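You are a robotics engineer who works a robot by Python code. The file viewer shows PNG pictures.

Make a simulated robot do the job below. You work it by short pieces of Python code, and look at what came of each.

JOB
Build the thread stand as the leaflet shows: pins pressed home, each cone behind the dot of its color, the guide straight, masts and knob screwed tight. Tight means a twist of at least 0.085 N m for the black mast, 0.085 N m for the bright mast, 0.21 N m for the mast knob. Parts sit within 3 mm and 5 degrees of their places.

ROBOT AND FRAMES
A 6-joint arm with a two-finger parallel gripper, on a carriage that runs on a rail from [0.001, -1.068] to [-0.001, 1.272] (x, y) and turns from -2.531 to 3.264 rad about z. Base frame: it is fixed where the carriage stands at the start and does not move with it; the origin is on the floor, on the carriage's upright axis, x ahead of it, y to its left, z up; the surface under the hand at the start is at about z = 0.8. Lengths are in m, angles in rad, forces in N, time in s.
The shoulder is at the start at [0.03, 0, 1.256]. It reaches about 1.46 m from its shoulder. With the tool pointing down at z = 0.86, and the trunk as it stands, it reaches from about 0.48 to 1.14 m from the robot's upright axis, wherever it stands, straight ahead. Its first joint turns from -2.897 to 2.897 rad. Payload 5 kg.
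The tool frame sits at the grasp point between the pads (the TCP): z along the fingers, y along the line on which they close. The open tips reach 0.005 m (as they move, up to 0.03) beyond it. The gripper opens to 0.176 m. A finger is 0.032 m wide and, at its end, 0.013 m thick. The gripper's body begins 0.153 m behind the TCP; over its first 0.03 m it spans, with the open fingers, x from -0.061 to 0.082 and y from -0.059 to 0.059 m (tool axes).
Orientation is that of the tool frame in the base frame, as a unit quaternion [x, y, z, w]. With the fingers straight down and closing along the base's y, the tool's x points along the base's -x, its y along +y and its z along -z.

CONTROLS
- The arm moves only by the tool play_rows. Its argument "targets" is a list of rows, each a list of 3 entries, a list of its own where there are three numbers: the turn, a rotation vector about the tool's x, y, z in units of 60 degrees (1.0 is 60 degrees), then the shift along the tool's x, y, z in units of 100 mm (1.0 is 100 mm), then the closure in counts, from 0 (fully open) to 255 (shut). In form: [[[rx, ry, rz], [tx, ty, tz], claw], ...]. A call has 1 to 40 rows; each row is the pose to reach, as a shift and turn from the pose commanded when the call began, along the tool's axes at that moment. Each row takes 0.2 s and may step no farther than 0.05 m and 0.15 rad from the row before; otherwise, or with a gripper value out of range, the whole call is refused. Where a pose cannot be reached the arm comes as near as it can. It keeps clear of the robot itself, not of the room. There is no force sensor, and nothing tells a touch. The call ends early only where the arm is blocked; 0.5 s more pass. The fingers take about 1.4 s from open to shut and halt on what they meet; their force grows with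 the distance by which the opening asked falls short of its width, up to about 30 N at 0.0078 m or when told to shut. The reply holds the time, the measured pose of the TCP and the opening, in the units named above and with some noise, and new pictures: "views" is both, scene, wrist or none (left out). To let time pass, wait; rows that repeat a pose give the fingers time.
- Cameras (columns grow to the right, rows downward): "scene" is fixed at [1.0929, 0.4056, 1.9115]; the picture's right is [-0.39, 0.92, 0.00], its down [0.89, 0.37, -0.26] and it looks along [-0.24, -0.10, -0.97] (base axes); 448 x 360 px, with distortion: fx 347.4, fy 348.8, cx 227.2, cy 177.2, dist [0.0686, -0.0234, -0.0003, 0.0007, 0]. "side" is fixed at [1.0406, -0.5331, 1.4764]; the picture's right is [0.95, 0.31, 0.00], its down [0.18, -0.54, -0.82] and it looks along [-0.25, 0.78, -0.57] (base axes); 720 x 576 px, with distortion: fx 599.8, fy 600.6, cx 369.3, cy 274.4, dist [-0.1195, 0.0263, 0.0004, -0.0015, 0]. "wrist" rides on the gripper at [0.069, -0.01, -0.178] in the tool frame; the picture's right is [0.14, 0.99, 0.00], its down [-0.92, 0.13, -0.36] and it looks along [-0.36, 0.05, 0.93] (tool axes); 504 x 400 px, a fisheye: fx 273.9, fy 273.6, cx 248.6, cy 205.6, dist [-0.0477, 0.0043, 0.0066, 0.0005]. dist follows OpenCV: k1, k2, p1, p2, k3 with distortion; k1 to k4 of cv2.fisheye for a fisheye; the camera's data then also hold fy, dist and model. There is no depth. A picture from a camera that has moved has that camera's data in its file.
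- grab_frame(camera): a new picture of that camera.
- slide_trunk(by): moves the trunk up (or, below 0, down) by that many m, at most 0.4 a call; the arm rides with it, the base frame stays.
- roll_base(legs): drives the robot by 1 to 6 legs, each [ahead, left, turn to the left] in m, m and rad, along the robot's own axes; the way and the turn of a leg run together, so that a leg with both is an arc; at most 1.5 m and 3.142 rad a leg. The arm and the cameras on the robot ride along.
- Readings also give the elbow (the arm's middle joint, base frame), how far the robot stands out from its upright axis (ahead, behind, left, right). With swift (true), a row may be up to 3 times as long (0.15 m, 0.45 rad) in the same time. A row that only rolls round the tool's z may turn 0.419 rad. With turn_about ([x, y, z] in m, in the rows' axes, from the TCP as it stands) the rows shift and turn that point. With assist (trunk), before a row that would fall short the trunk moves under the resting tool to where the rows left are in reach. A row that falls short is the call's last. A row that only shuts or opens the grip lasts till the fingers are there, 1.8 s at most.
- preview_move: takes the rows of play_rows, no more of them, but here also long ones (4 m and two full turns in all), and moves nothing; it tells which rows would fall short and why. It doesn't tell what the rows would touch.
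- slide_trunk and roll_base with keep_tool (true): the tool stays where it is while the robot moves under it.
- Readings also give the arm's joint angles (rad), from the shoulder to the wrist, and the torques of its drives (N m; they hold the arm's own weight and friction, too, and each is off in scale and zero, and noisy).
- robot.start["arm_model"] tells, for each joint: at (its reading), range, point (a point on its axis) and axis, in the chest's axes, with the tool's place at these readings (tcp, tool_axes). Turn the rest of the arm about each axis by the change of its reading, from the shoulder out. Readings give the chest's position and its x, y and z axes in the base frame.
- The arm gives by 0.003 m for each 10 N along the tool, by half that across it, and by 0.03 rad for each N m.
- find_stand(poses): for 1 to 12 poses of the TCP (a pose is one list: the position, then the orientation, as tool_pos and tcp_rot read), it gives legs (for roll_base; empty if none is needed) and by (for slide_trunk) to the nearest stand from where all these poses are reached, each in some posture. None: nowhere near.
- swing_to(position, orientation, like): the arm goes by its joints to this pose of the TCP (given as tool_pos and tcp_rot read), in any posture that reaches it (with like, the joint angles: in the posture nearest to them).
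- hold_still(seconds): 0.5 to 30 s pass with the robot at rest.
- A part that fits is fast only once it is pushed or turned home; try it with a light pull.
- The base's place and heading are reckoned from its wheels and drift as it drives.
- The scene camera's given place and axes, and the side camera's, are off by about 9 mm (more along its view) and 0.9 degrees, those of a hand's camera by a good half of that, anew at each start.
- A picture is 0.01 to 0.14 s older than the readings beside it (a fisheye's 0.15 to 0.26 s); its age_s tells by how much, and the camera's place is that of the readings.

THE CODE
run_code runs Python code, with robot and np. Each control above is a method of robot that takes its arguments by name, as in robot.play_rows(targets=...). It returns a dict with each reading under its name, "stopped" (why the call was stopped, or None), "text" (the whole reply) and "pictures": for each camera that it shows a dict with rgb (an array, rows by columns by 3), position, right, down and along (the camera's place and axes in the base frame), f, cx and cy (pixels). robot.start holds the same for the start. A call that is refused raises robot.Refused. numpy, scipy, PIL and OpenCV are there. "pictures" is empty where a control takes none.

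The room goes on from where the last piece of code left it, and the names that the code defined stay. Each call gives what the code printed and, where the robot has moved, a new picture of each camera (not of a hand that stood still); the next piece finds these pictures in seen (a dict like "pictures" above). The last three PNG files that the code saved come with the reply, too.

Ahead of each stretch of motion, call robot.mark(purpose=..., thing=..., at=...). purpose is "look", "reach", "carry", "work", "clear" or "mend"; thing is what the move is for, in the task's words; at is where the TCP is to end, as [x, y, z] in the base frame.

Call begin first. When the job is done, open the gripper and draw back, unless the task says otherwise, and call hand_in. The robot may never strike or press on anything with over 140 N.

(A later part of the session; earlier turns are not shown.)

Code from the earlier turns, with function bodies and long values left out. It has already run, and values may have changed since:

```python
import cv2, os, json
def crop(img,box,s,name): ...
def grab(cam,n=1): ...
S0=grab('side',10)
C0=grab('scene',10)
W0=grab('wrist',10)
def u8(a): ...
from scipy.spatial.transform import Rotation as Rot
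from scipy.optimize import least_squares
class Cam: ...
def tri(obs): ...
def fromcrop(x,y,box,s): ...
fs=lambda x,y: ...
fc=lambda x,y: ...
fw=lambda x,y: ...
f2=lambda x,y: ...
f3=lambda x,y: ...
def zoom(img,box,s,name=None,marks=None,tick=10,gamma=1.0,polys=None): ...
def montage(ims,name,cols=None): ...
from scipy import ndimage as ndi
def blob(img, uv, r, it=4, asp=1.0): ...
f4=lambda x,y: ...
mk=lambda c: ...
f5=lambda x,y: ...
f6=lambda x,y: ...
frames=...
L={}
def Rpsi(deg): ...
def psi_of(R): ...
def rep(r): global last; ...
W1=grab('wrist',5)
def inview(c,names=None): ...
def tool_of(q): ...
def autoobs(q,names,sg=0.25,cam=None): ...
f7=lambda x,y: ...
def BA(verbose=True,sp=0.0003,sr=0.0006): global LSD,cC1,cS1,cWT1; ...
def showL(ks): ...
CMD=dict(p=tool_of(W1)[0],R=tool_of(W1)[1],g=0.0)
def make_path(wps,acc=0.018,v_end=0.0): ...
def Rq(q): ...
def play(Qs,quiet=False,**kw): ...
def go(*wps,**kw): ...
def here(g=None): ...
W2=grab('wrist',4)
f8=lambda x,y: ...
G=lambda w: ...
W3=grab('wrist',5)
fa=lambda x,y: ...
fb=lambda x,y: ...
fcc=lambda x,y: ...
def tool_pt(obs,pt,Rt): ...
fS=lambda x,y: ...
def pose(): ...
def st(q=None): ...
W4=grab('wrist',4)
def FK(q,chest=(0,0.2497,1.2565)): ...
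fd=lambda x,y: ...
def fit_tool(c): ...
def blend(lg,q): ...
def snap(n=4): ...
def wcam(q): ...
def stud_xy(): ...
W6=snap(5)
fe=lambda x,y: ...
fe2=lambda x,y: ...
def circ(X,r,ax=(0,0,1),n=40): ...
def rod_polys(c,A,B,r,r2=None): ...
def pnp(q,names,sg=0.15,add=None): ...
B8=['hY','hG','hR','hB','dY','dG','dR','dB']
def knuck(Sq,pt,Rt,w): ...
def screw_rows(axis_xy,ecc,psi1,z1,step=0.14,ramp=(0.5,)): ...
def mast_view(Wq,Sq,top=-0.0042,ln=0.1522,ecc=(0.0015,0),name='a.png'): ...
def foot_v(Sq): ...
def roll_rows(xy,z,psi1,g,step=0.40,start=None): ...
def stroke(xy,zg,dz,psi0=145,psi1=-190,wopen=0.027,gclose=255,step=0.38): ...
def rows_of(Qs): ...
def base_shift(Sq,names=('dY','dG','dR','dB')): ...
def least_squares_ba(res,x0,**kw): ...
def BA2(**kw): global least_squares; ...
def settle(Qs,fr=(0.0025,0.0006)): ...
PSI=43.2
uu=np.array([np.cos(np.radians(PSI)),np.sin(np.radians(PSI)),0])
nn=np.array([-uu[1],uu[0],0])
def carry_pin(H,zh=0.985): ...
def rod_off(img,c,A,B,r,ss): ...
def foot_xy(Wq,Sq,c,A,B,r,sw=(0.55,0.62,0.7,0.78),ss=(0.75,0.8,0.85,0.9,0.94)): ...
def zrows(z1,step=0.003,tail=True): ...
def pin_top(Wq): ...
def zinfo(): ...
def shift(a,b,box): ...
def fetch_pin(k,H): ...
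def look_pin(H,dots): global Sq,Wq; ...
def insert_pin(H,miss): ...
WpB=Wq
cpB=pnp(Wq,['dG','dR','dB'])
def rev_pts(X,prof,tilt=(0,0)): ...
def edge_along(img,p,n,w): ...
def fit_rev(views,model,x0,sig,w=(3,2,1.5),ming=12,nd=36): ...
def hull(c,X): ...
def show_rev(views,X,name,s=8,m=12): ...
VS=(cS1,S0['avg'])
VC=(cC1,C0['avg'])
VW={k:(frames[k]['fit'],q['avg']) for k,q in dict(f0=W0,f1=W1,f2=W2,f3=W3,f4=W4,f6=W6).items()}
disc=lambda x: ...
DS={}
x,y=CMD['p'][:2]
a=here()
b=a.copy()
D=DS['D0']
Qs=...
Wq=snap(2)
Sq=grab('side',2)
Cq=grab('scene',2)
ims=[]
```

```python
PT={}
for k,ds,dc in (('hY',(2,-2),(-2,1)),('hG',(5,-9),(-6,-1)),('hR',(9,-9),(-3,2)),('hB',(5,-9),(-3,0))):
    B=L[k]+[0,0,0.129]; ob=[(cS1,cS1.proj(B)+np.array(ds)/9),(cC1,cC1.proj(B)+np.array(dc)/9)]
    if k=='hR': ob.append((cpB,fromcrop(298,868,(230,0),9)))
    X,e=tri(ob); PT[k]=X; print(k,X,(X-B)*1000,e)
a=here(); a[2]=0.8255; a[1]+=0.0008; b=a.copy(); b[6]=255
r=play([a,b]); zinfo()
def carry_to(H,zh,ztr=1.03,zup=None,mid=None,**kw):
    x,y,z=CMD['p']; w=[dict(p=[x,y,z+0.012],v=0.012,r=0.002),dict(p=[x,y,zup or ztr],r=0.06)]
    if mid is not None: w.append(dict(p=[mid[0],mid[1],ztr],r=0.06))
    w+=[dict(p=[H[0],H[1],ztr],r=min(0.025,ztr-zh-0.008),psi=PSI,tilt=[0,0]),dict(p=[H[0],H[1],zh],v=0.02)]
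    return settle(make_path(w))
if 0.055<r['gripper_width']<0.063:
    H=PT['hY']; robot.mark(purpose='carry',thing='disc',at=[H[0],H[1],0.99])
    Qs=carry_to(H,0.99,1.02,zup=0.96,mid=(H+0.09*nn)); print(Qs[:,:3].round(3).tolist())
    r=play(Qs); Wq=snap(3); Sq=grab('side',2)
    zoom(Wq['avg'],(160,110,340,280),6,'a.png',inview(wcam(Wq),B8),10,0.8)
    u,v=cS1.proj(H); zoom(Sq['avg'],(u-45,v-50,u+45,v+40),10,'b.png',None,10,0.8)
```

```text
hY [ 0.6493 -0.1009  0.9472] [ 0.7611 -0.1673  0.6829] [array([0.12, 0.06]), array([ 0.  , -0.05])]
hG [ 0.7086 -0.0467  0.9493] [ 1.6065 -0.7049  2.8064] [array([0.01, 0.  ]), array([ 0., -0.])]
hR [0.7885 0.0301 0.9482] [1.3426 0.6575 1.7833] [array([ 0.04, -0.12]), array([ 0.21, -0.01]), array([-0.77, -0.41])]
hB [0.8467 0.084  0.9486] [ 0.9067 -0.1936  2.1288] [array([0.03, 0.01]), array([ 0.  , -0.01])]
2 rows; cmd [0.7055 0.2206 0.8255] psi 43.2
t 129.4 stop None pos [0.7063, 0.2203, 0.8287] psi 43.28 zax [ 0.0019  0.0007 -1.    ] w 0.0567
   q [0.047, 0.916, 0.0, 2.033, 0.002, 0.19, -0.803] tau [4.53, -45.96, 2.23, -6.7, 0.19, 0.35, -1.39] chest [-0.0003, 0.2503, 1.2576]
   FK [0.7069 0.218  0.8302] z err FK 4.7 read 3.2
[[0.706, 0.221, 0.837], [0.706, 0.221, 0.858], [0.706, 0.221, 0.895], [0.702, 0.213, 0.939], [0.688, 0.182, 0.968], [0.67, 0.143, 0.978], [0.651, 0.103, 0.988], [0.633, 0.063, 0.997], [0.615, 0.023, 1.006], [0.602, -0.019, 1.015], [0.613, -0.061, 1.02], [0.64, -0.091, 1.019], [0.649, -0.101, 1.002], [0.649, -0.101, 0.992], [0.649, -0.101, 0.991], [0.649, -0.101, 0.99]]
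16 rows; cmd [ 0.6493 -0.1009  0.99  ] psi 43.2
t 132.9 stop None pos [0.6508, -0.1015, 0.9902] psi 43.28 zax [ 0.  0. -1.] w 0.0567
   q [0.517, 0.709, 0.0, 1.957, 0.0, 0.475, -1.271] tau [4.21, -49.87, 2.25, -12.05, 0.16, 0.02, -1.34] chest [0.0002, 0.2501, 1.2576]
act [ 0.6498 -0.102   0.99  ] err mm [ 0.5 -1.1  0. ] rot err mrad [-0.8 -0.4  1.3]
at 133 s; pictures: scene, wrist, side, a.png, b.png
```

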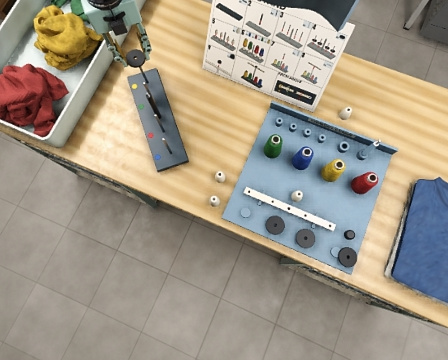

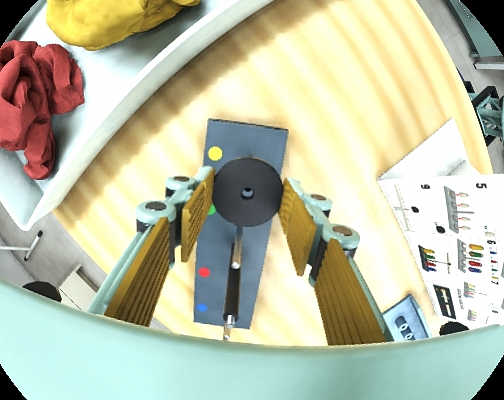

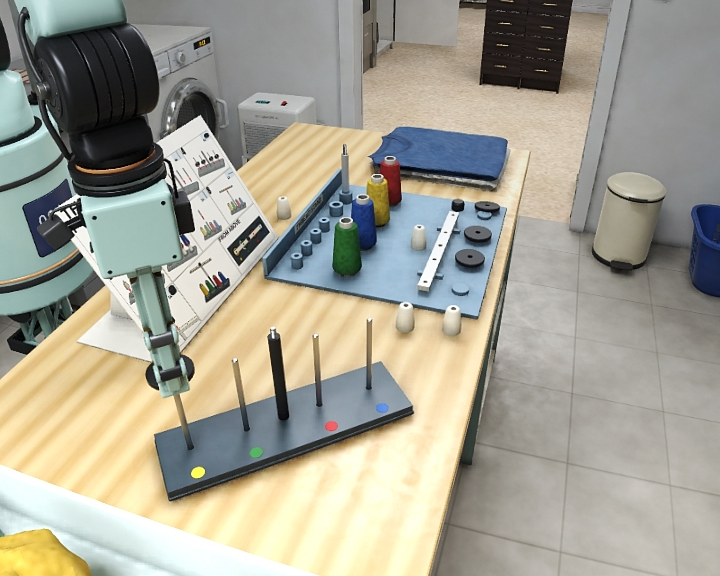

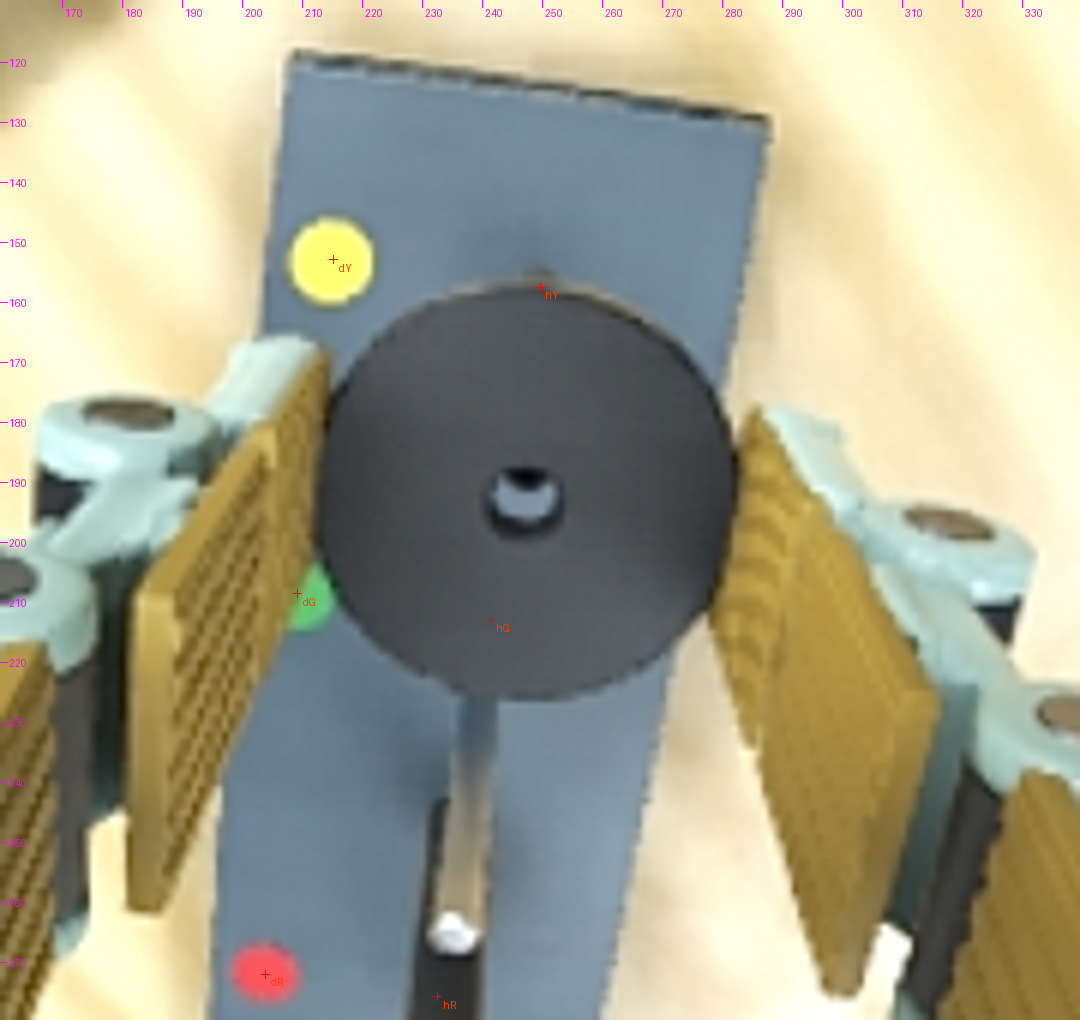

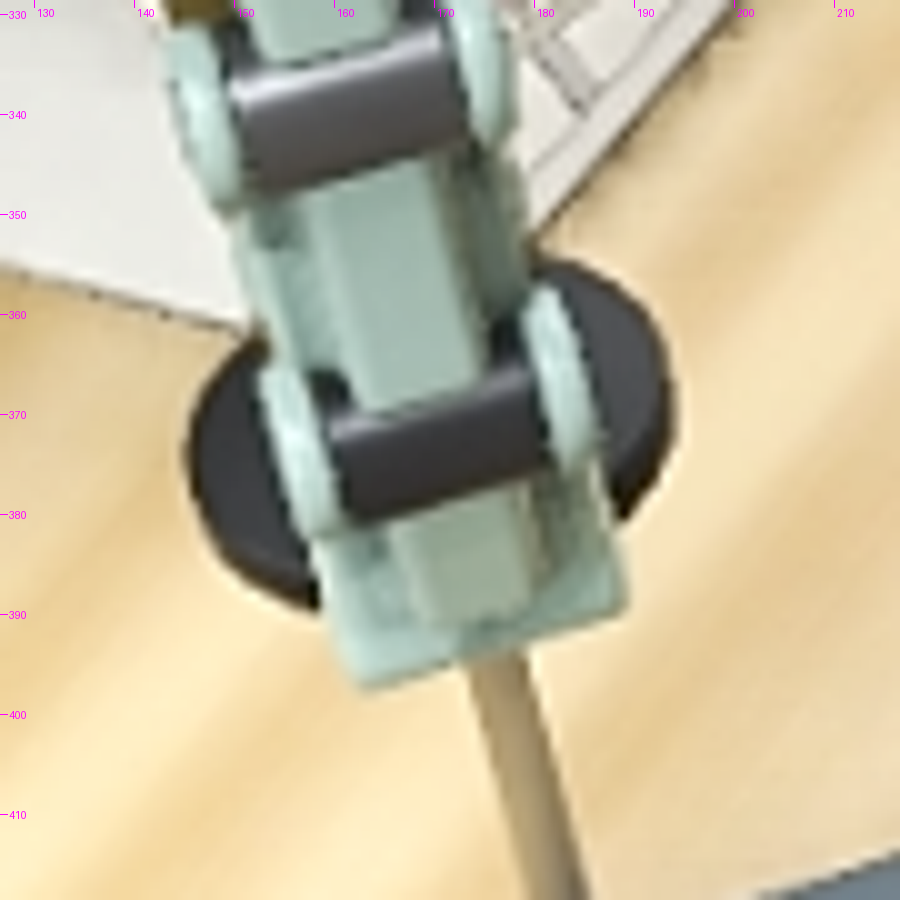

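```python
def held_offset(Wq,dots,ztool,prof,H,name='a.png',mask=None,hole_r=0.005,uv0=None):
    c=pnp(Wq,dots); pt,Rt=fit_tool(c)
    u0=cWT1.proj(np.array([0,0,ztool])) if uv0 is None else uv0
    # fit the rim of the part's top hole
    x,e=fit_rev([(cWT1,Wq['avg'])],lambda x:rev_pts(np.r_[x[:2],ztool],[(x[2],0)]),np.r_[cWT1.onz(u0,ztool)[:2],hole_r],np.array([0.003,0.003,0.0005]),w=(2.5,1.5,1.2),ming=4)
    X=pt+Rt@np.r_[x[:2],ztool]; print('hole in tool',x,'world',X,'miss mm',(H[:2]-X[:2])*1000)
    if name: zoom(Wq['avg'],(200,145,295,240),9,name,None,10,0.8,[c.proj(circ(X,x[2])),c.proj(circ(H,0.0035))]+[c.proj(circ(X+[0,0,z],r)) for r,z in prof])
    return H[:2]-X[:2]
miss=held_offset(Wq,['dY','dR'],0.0245,[(0.0293,0)],H)
```

```text
pnp [-0.6  0.1  0.5  0.4 -0.1 -0.4] res [0.06 0.07]
hole in tool [ 0.0009 -0.0003  0.0039] world [ 0.6487 -0.1027  0.966 ] miss mm [0.5436 1.751 ]
at 133 s; pictures: a.png
```

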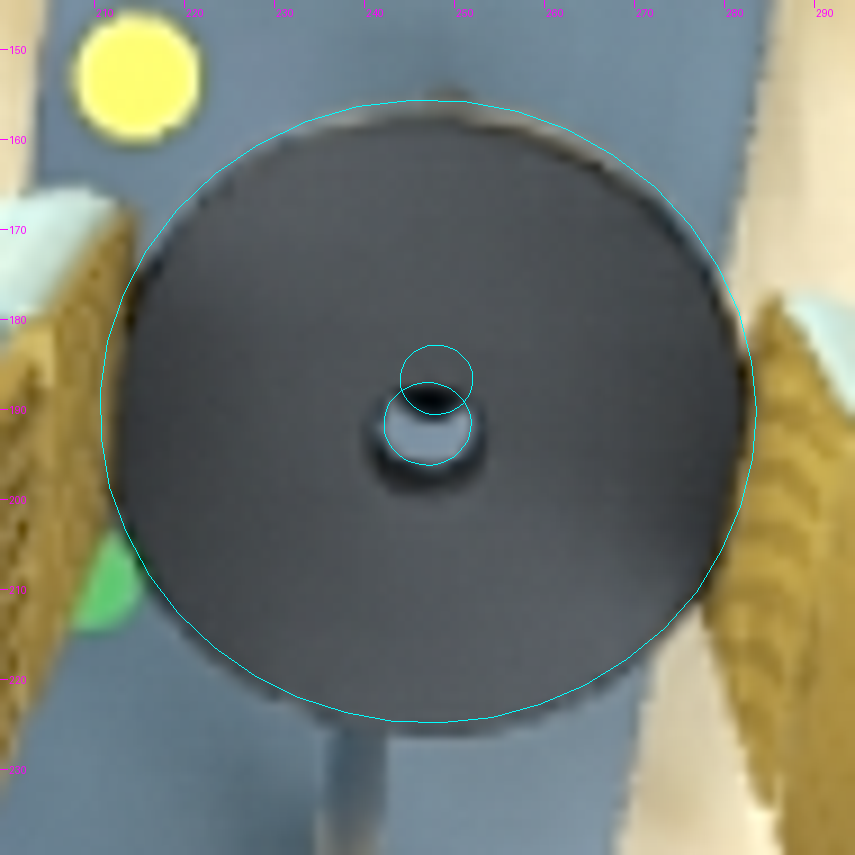

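```python
def disc_offset(Wq,dots,H,ztool=0.0245,name='a.png'):
    c=pnp(Wq,dots); pt,Rt=fit_tool(c)
    m=lambda a:(np.abs(a-90)<45)|(np.abs(a-270)<45)
    x,e=fit_rev([(cWT1,Wq['avg'],m)],lambda x:rev_pts(np.r_[x[:2],ztool],[(x[2],0),(x[2],0.003)]),np.r_[0,0,0.0288],np.array([0.003,0.0005,0.0006]),w=(4,2,1.5),ming=4)
    X=pt+Rt@np.r_[x[:2],ztool]; print('disc in tool',x,'world',X,'miss mm',(H[:2]-X[:2])*1000)
    if name: zoom(Wq['avg'],(200,145,295,240),9,name,None,10,0.8,[c.proj(circ(X,0.005)),c.proj(circ(H,0.0035)),c.proj(circ(X,x[2]))])
    return H[:2]-X[:2]
miss=disc_offset(Wq,['dY','dR'],H)
xy=CMD['p'][:2]+0.8*miss
robot.mark(purpose='carry',thing='disc',at=[xy[0],xy[1],0.848])
r=play(make_path([dict(p=[*xy,0.982],v=0.008,r=0.002),dict(p=[*xy,0.962],v=0.007)])); zinfo()
Wq=snap(2); zoom(Wq['avg'],(200,145,295,240),9,'b.png',None,10,0.8)
```

```text
pnp [-0.6  0.1  0.5  0.4 -0.1 -0.4] res [0.06 0.07]
disc in tool [-0.0008 -0.0001  0.0292] world [ 0.6498 -0.1014  0.966 ] miss mm [-0.559   0.4692]
4 rows; cmd [ 0.6488 -0.1005  0.962 ] psi 43.2
t 134.2 stop None pos [0.6502, -0.1007, 0.9636] psi 43.18 zax [ 0.  0. -1.] w 0.0567
   q [0.517, 0.744, 0.0, 1.963, 0.002, 0.433, -1.272] tau [4.09, -49.83, 2.19, -11.33, 0.08, -0.07, -1.29] chest [-0.0, 0.2502, 1.2576]
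   FK [ 0.6495 -0.1022  0.9632] z err FK 1.2 read 1.6
act [ 0.6498 -0.1017  0.9632] err mm [ 1.  -1.2  1.2] rot err mrad [-0.7 -2.2  0.1]
at 134 s; pictures: scene, wrist, side, a.png, b.png
```

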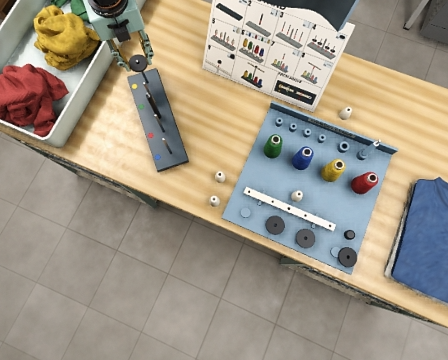

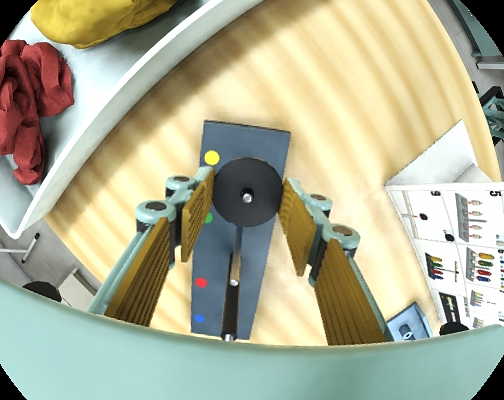

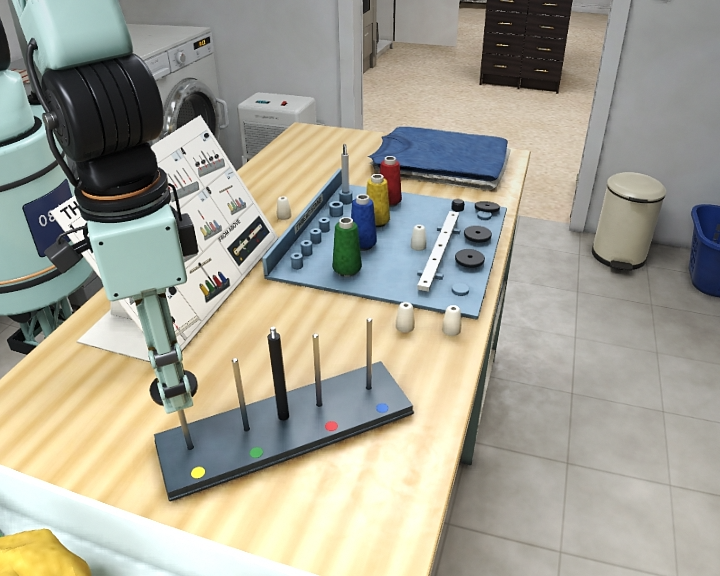

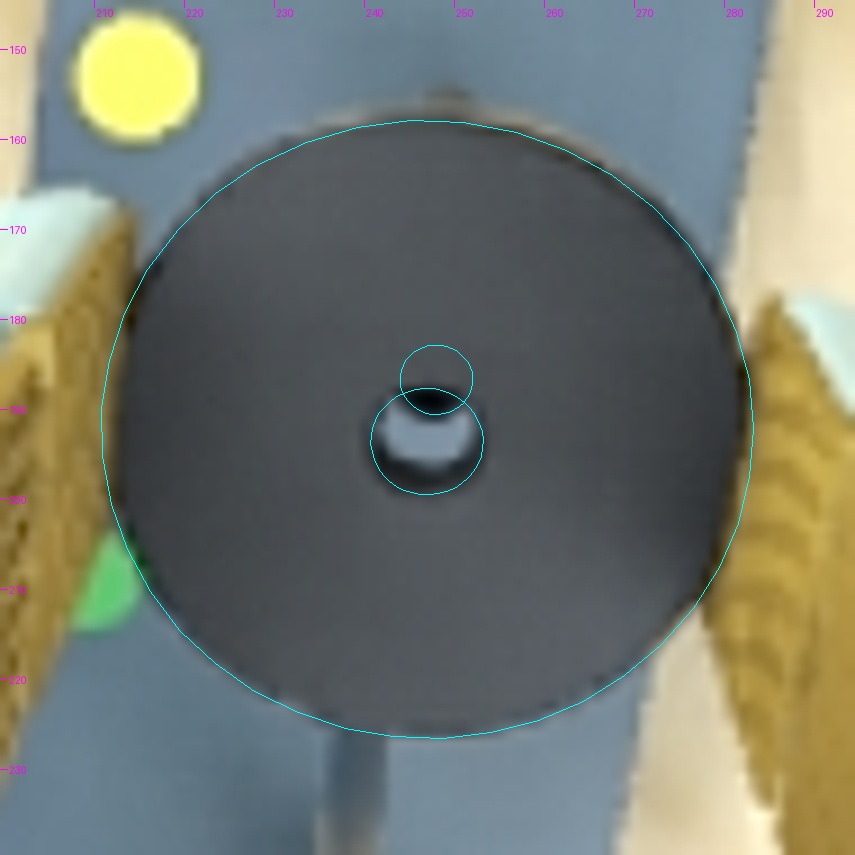

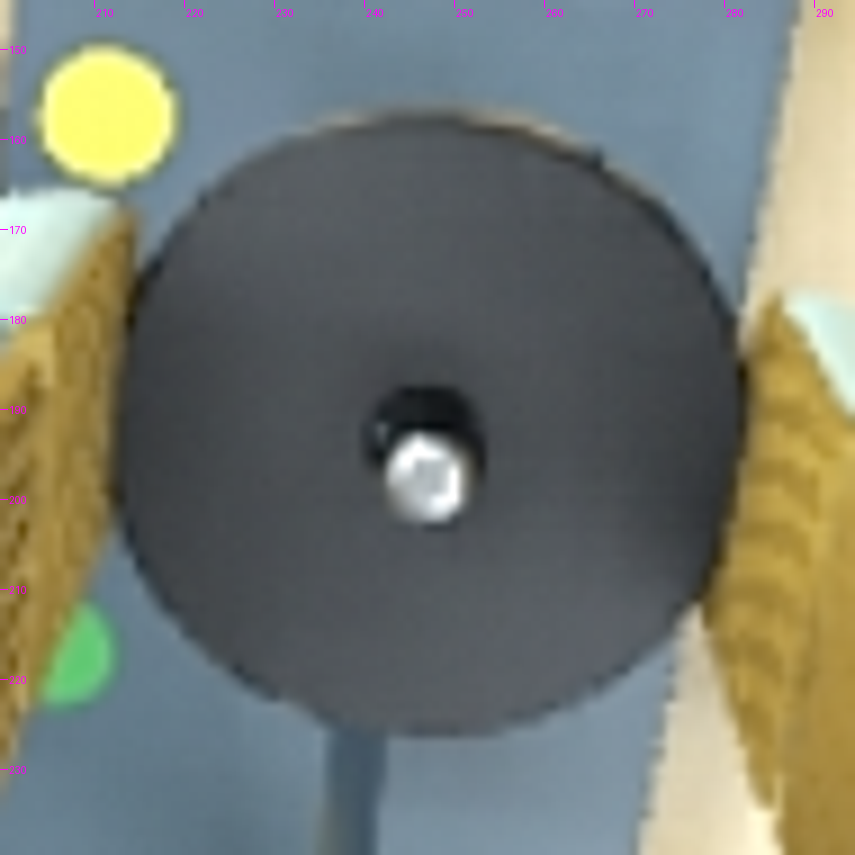

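```python
def lower_release(xy,z,wopen,thing,v=0.03):
    robot.mark(purpose='carry',thing=thing,at=[xy[0],xy[1],z])
    play(make_path([dict(p=[*xy,z+0.012],v=v,r=0.002),dict(p=[*xy,z],v=0.006)])); zinfo()
    robot.mark(purpose='clear',thing=thing,at=[xy[0],xy[1],1.03])
    play([here(G(wopen))],quiet=True)
def reach(P,z,wopen,thing,ztr=1.04,zapp=None,psi=None,tilt=(0,0),mid=None):
    x,y=CMD['p'][:2]; psi=PSI if psi is None else psi; robot.mark(purpose='reach',thing=thing,at=[P[0],P[1],z])
    up=Rot.from_rotvec([tilt[0],tilt[1],0]).apply([0,0,1]); T=np.array([P[0],P[1],z]); zapp=zapp or z+0.1
    w=[dict(p=[x,y,ztr],r=0.03)]
    for m in (mid or []): w.append(dict(p=m,r=0.08))
    w+=[dict(p=T+up*(zapp-z),g=G(wopen),psi=psi,tilt=tilt,r=0.045),dict(p=T+up*0.016,v=0.035,r=0.002),dict(p=T,v=0.008)]
    return make_path(w)
lower_release(xy+[-0.0006,0.0002],0.8485,0.072,'disc')
D=DS['D1']; Qs=reach(D[:2]+[-0.0003,0.0008],0.8435,0.074,'disc',mid=[[0.80,0.2,1.04]]); print(Qs[:,:3].round(3).tolist())
r=play(Qs); zinfo(); Wq=snap(2)
zoom(Wq['avg'],(160,110,340,280),6,'a.png',None,10,0.8,[hull(wcam(Wq),disc(D))])
```

```text
7 rows; cmd [ 0.6482 -0.1003  0.8485] psi 43.2
t 136.0 stop None pos [0.6496, -0.1, 0.8503] psi 43.28 zax [ 0.0011  0.0026 -1.    ] w 0.0567
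   q [0.517, 0.904, 0.0, 1.957, 0.007, 0.281, -1.279] tau [3.7, -50.17, 2.06, -8.5, -0.23, -0.41, -0.92] chest [-0.0002, 0.2503, 1.2577]
   FK [ 0.6489 -0.1015  0.8503] z err FK 1.8 read 1.8
[[0.648, -0.1, 0.865], [0.648, -0.1, 0.898], [0.648, -0.1, 0.943], [0.648, -0.1, 0.988], [0.652, -0.094, 1.032], [0.671, -0.055, 1.04], [0.692, -0.014, 1.04], [0.712, 0.026, 1.04], [0.733, 0.067, 1.04], [0.753, 0.108, 1.04], [0.774, 0.148, 1.04], [0.794, 0.189, 1.036], [0.813, 0.23, 1.028], [0.831, 0.27, 1.017], [0.849, 0.31, 1.003], [0.867, 0.349, 0.99], [0.885, 0.389, 0.977], [0.903, 0.429, 0.963], [0.92, 0.467, 0.947], [0.929, 0.487, 0.91], [0.93, 0.487, 0.877], [0.93, 0.487, 0.859], [0.93, 0.487, 0.851], [0.93, 0.487, 0.844]]
24 rows; cmd [0.9295 0.4874 0.8435] psi 43.2
t 142.1 stop None pos [0.9297, 0.4871, 0.8443] psi 43.43 zax [-0.0004 -0.0045 -1.    ] w 0.0738
   q [-0.258, 1.096, 0.0, 1.36, -0.009, 0.686, -0.492] tau [4.39, -65.13, 2.09, -14.01, 0.23, 0.06, -1.33] chest [-0.0001, 0.2501, 1.2576]
   FK [0.9305 0.4854 0.8448] z err FK 1.3 read 0.8
act [0.9297 0.486  0.8446] err mm [ 0.1 -1.4  1.1] rot err mrad [-6.4 -0.6  3.7]
at 142 s; pictures: scene, wrist, side, a.png
```

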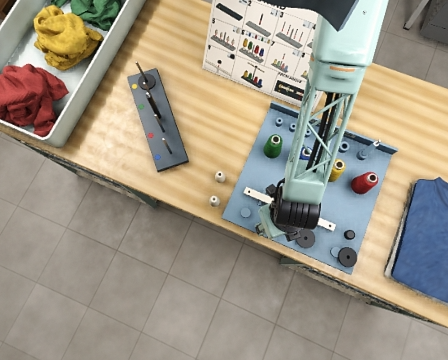

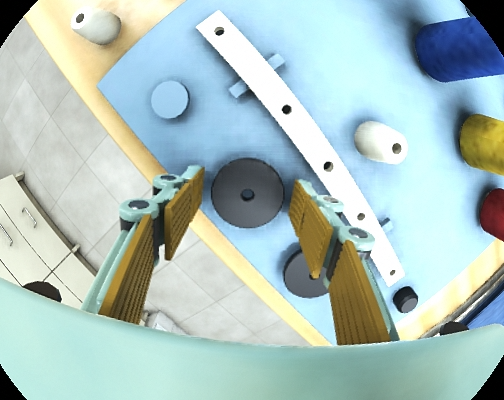

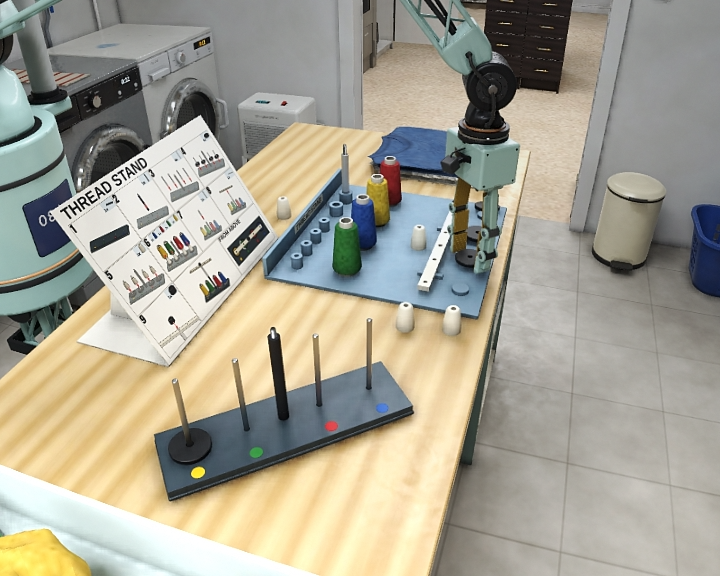

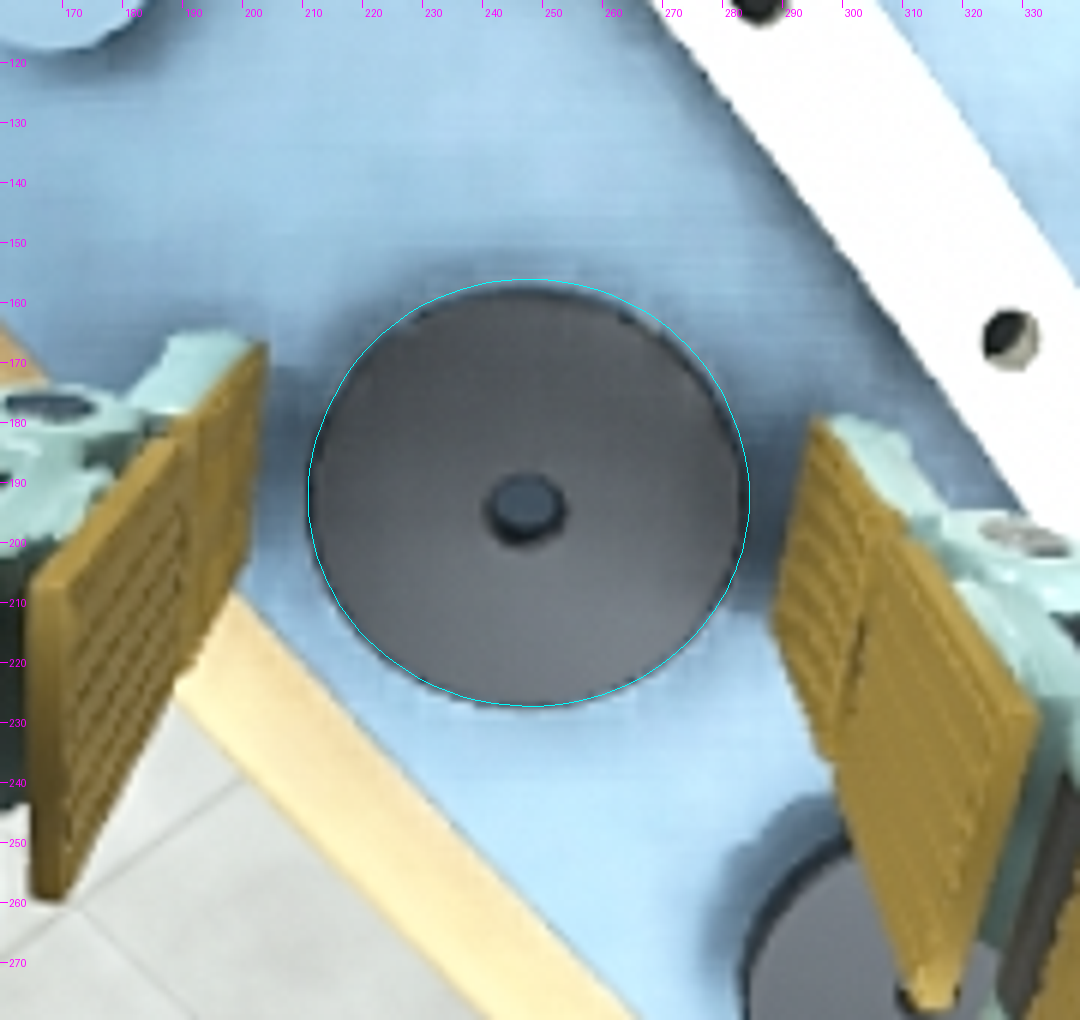

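```python
WD1=Wq
def grip(lo,hi,g=255):
    r=play([here(g)])
    if not lo<r['gripper_width']<hi: raise RuntimeError('grip %f'%r['gripper_width'])
grip(0.054,0.062)
H=PT['hG']; robot.mark(purpose='carry',thing='disc',at=[H[0],H[1],0.99])
Qs=carry_to(H,0.99,1.03,zup=0.96,mid=(H+0.075*nn+0.06*uu)); print(Qs[:,:3].round(3).tolist())
r=play(Qs); Wq=snap(3); miss=disc_offset(Wq,['dY','dG'],H,0.024)
```

```text
1 rows; cmd [0.9295 0.4874 0.8435] psi 43.2
t 143.1 stop None pos [0.9297, 0.4871, 0.8441] psi 43.43 zax [-0.0004 -0.0045 -1.    ] w 0.0587
   q [-0.258, 1.096, 0.0, 1.361, -0.009, 0.686, -0.492] tau [4.02, -65.33, 2.33, -14.53, 0.19, 0.09, -1.3] chest [0.0001, 0.2502, 1.2576]
[[0.93, 0.487, 0.855], [0.93, 0.487, 0.876], [0.929, 0.487, 0.913], [0.921, 0.471, 0.952], [0.902, 0.434, 0.968], [0.881, 0.395, 0.975], [0.861, 0.356, 0.981], [0.84, 0.316, 0.987], [0.82, 0.277, 0.994], [0.799, 0.238, 1.0], [0.779, 0.198, 1.006], [0.758, 0.159, 1.012], [0.738, 0.12, 1.019], [0.718, 0.08, 1.025], [0.706, 0.037, 1.029], [0.706, -0.008, 1.03], [0.708, -0.043, 1.023], [0.709, -0.047, 1.002], [0.709, -0.047, 0.992], [0.709, -0.047, 0.991], [0.709, -0.047, 0.99]]
21 rows; cmd [ 0.7086 -0.0467  0.99  ] psi 43.2
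t 147.4 stop None pos [0.7087, -0.0471, 0.9902] psi 43.33 zax [ 0.  0. -1.] w 0.0587
   q [0.414, 0.731, 0.0, 1.888, -0.003, 0.52, -1.168] tau [4.11, -51.74, 2.84, -12.32, 0.18, -0.02, -1.34] chest [-0.0001, 0.2502, 1.2576]
act [ 0.7087 -0.0483  0.9911] err mm [ 0.1 -1.6  1.1] rot err mrad [-2.1 -1.6  3.7]
pnp [-0.9  0.7  0.1  0.3  0.4 -0.1] res [0.05 0.05]
disc in tool [-0.0015  0.      0.0296] world [ 0.709  -0.0465  0.9672] miss mm [-0.3947 -0.1185]
at 147 s; pictures: scene, wrist, side, a.png
```

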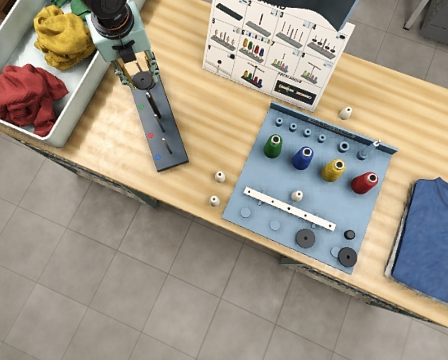

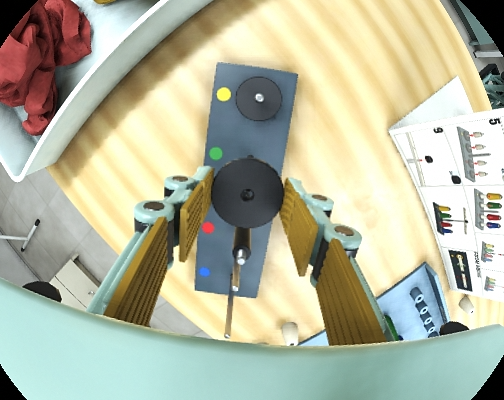

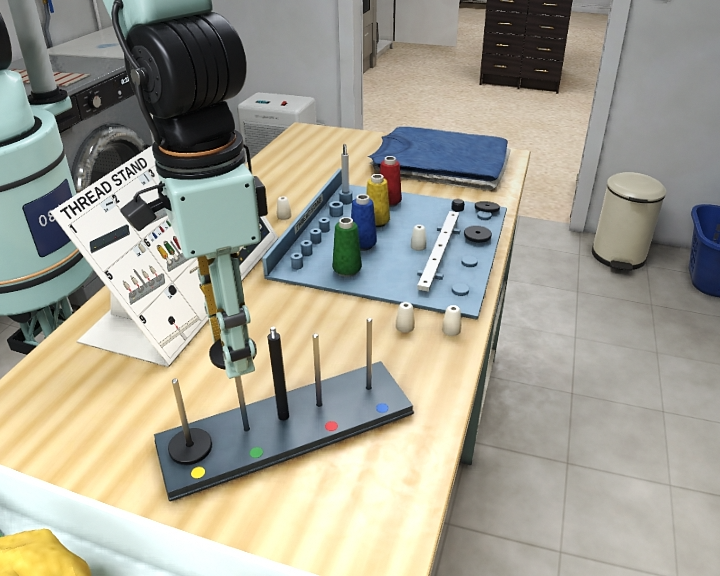

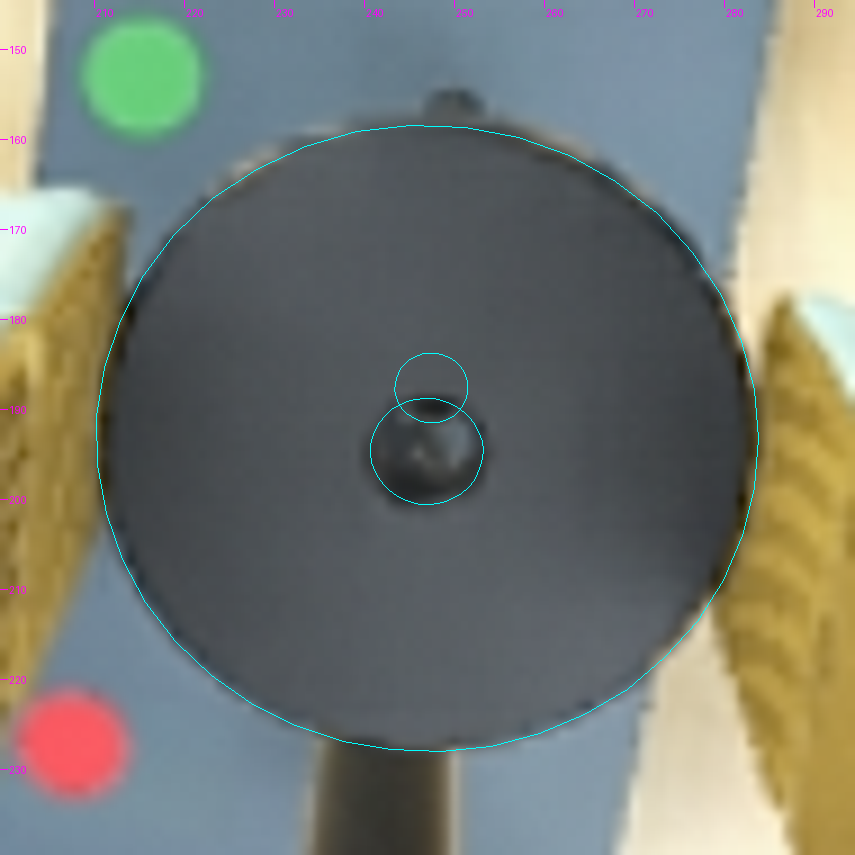

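```python
def thread(k,miss,z_in,z_end,wopen,thing,z_slow=0.982):
    xy=CMD['p'][:2]+0.8*miss; xb=xy+(L[k]-PT[k])[:2]
    robot.mark(purpose='carry',thing=thing,at=[xb[0],xb[1],z_end])
    play(make_path([dict(p=[*xy,z_slow],v=0.008,r=0.002),dict(p=[*xy,z_in],v=0.007,r=0.002),dict(p=[*xb,z_end+0.012],v=0.03,r=0.002),dict(p=[*xb,z_end],v=0.006)])); zinfo()
    robot.mark(purpose='clear',thing=thing,at=[xb[0],xb[1],1.03])
    play([here(G(wopen))],quiet=True)
thread('hG',miss,0.965,0.8485,0.072,'disc')
D=DS['D2']; Qs=reach(D[:2]+[-0.0003,0.0015],0.8435,0.074,'disc',mid=[[0.80,0.25,1.04]])
r=play(Qs); zinfo(); Wq=snap(2)
zoom(Wq['avg'],(160,110,340,280),6,'a.png',None,10,0.8)
```

```text
10 rows; cmd [ 0.7067 -0.0461  0.8485] psi 43.2
t 149.7 stop None pos [0.7068, -0.0467, 0.8513] psi 43.33 zax [ 0.  0. -1.] w 0.0587
   q [0.414, 0.92, 0.0, 1.89, -0.002, 0.33, -1.168] tau [4.15, -53.85, 2.73, -10.51, 0.2, -0.21, -1.33] chest [-0.0001, 0.2504, 1.2577]
   FK [ 0.7076 -0.0483  0.851 ] z err FK 2.5 read 2.8
24 rows; cmd [0.9297 0.5881 0.8435] psi 43.2
t 155.8 stop None pos [0.929, 0.587, 0.8436] psi 43.33 zax [-0.0022 -0.0052 -1.    ] w 0.0737
   q [-0.36, 1.134, 0.0, 1.257, -0.005, 0.754, -0.391] tau [4.19, -65.74, 2.3, -14.98, 0.12, 0.04, -1.26] chest [-0.0001, 0.2501, 1.2576]
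   FK [0.9291 0.5869 0.8442] z err FK 0.7 read 0.1
act [0.9287 0.5871 0.8442] err mm [-1.1 -1.   0.7] rot err mrad [-4.7  2.   1.6]
at 156 s; pictures: scene, wrist, side, a.png
```

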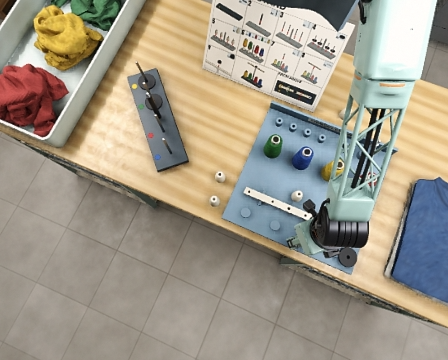

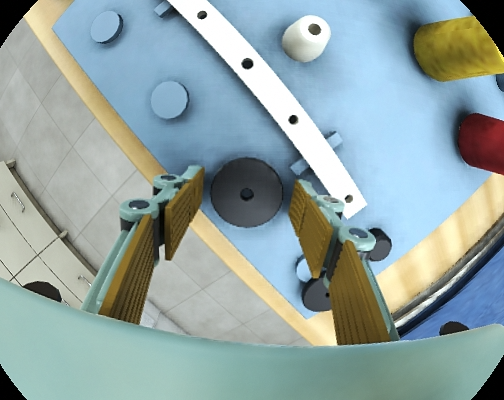

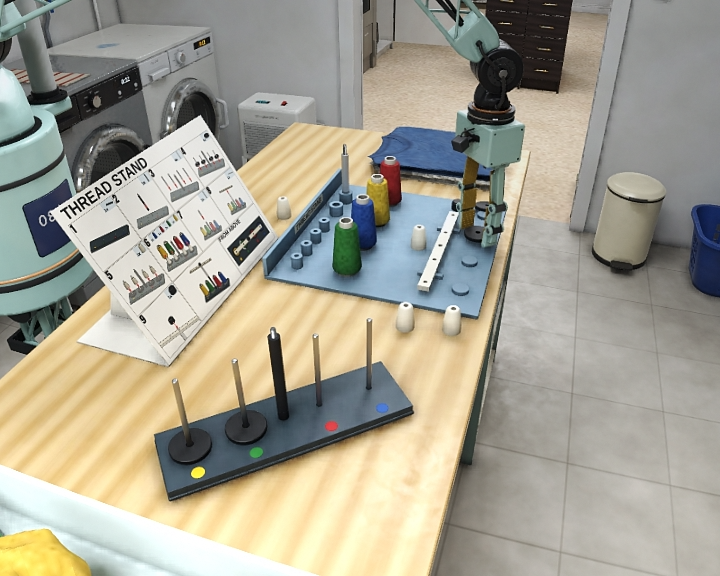

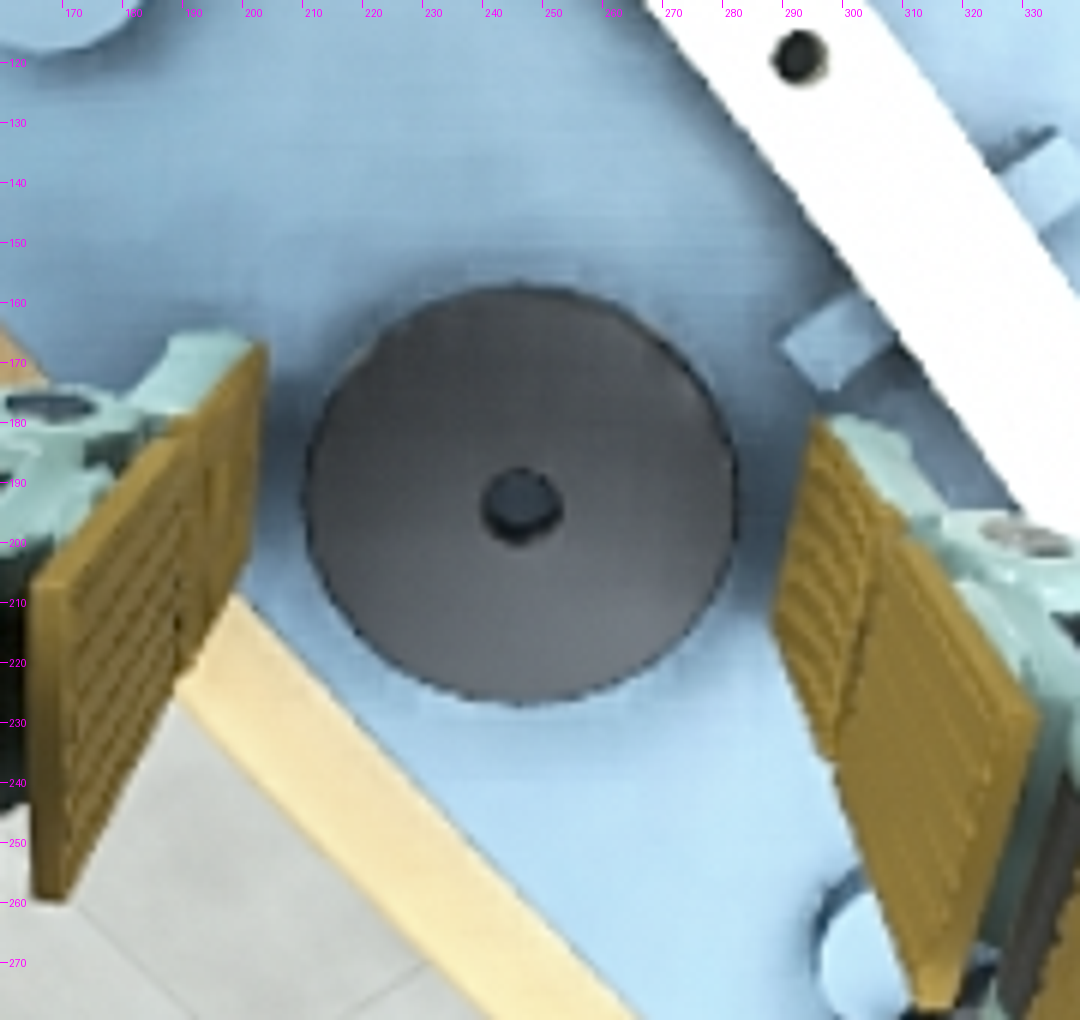

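```python
WD2=Wq
grip(0.054,0.062)
H=PT['hR']; robot.mark(purpose='carry',thing='disc',at=[H[0],H[1],0.99])
Qs=carry_to(H,0.99,1.025,zup=0.98)
r=play(Qs); Wq=snap(3); miss=disc_offset(Wq,['dY','dG','dR'],H,0.024)
```

```text
1 rows; cmd [0.9297 0.5881 0.8435] psi 43.2
t 156.8 stop None pos [0.929, 0.5871, 0.8439] psi 43.33 zax [-0.0022 -0.0052 -1.    ] w 0.0589
   q [-0.36, 1.133, 0.0, 1.258, -0.005, 0.752, -0.391] tau [4.47, -67.0, 2.36, -14.8, 0.18, 0.02, -1.32] chest [-0.0, 0.2502, 1.2576]
20 rows; cmd [0.7885 0.0301 0.99  ] psi 43.2
t 161.1 stop None pos [0.7898, 0.0285, 0.9912] psi 43.33 zax [-0.0022 -0.0052 -1.    ] w 0.0589
   q [0.281, 0.78, 0.0, 1.763, -0.009, 0.599, -1.03] tau [4.28, -54.67, 2.87, -13.56, 0.08, 0.04, -1.26] chest [0.0002, 0.2502, 1.2576]
act [0.7895 0.029  0.9907] err mm [ 0.9 -1.1  0.7] rot err mrad [-5.   1.6  2.2]
pnp [-0.5 -0.8  0.3 -0.4  0.2 -1.6] res [0.05 0.04 0.12]
disc in tool [-0.0013 -0.      0.0296] world [0.7899 0.0289 0.967 ] miss mm [-1.3794  1.1214]
at 161 s; pictures: scene, wrist, side, a.png
```

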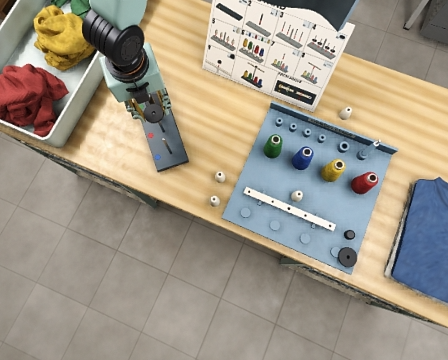

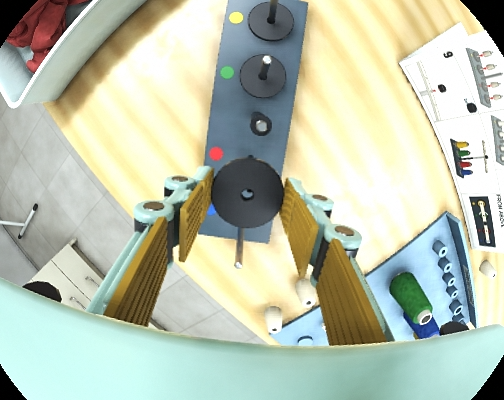

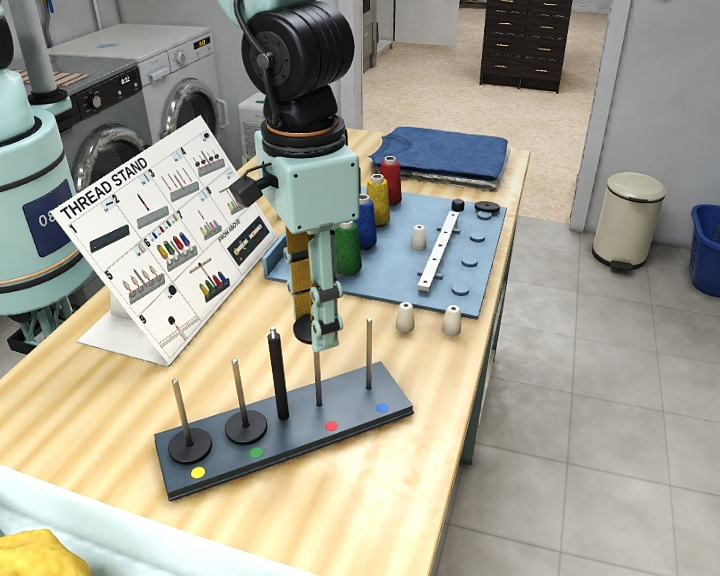

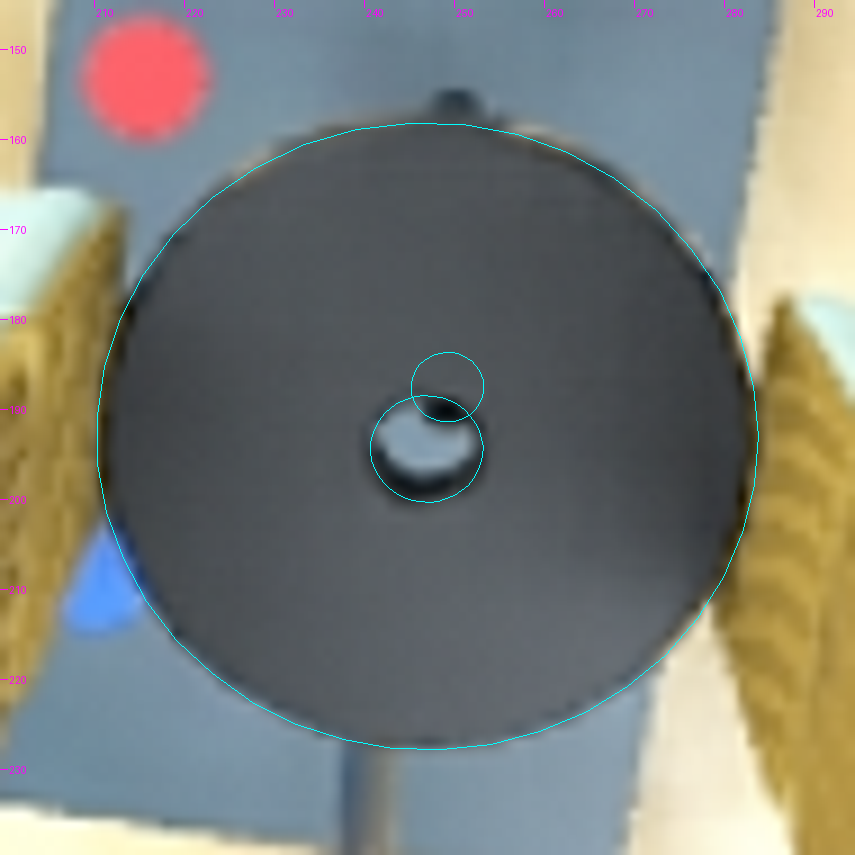

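```python
thread('hR',miss*1.2,0.965,0.849,0.072,'disc')
D=DS['D3']; tl=D[5:7]; nD=Rot.from_rotvec([*tl,0]).apply([0,0,1]); T3=D[:3]+nD*0.0238+[0,0.001,0]
R3=Rq(np.r_[0,0,0,np.radians(72),tl,0])
print([ (T3+R3@[a*0.016,b*w,0.0295]).round(4).tolist() for a in(1,-1) for b in(1,-1) for w in (0.035,0.048)], L['K'])
Th=T3+nD*0.03
Qs=reach(Th,Th[2],0.070,'disc',psi=72,tilt=tl,mid=[[0.85,0.35,1.04]],zapp=0.96); Qs=settle(Qs)
print(robot.preview_move(targets=rows_of(Qs))['text'])
r=play(Qs); Wq=snap(3); Sq=grab('side',2)
zoom(Wq['avg'],(160,90,360,280),6,'a.png',None,10,0.8,[hull(wcam(Wq),disc(D))])
```

```text
10 rows; cmd [0.7859 0.0305 0.849 ] psi 43.2
t 163.4 stop None pos [0.788, 0.0296, 0.8502] psi 43.33 zax [-0.003  -0.0033 -1.    ] w 0.0589
   q [0.283, 0.955, 0.0, 1.765, -0.007, 0.422, -1.031] tau [3.69, -57.61, 2.39, -11.69, 0.15, -0.11, -1.34] chest [0.0001, 0.25, 1.2576]
   FK [0.788  0.0283 0.8511] z err FK 2.1 read 1.2
[[0.8926, 0.7189, 0.8122], [0.8802, 0.7228, 0.8113], [0.9591, 0.6977, 0.8171], [0.9714, 0.6937, 0.818], [0.9025, 0.7489, 0.8072], [0.8901, 0.7528, 0.8063], [0.969, 0.7277, 0.8121], [0.9814, 0.7237, 0.813]] [0.8643 0.7073 0.8239]
every row is in reach
27 rows; cmd [0.9297 0.7334 0.8708] psi 72.0
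t 169.9 stop None pos [0.9286, 0.7336, 0.8697] psi 72.43 zax [ 0.0166 -0.1752 -0.9844] w 0.0708
   q [-0.545, 1.241, 0.0, 0.925, -0.182, 1.058, -0.618] tau [4.22, -71.52, 2.82, -16.3, -0.34, 0.31, -1.28] chest [0.0001, 0.2502, 1.2576]
act [0.9286 0.7333 0.8698] err mm [-1.1 -0.1 -1. ] rot err mrad [-3.9  0.5  2. ]
at 170 s; pictures: scene, wrist, side, a.png
```

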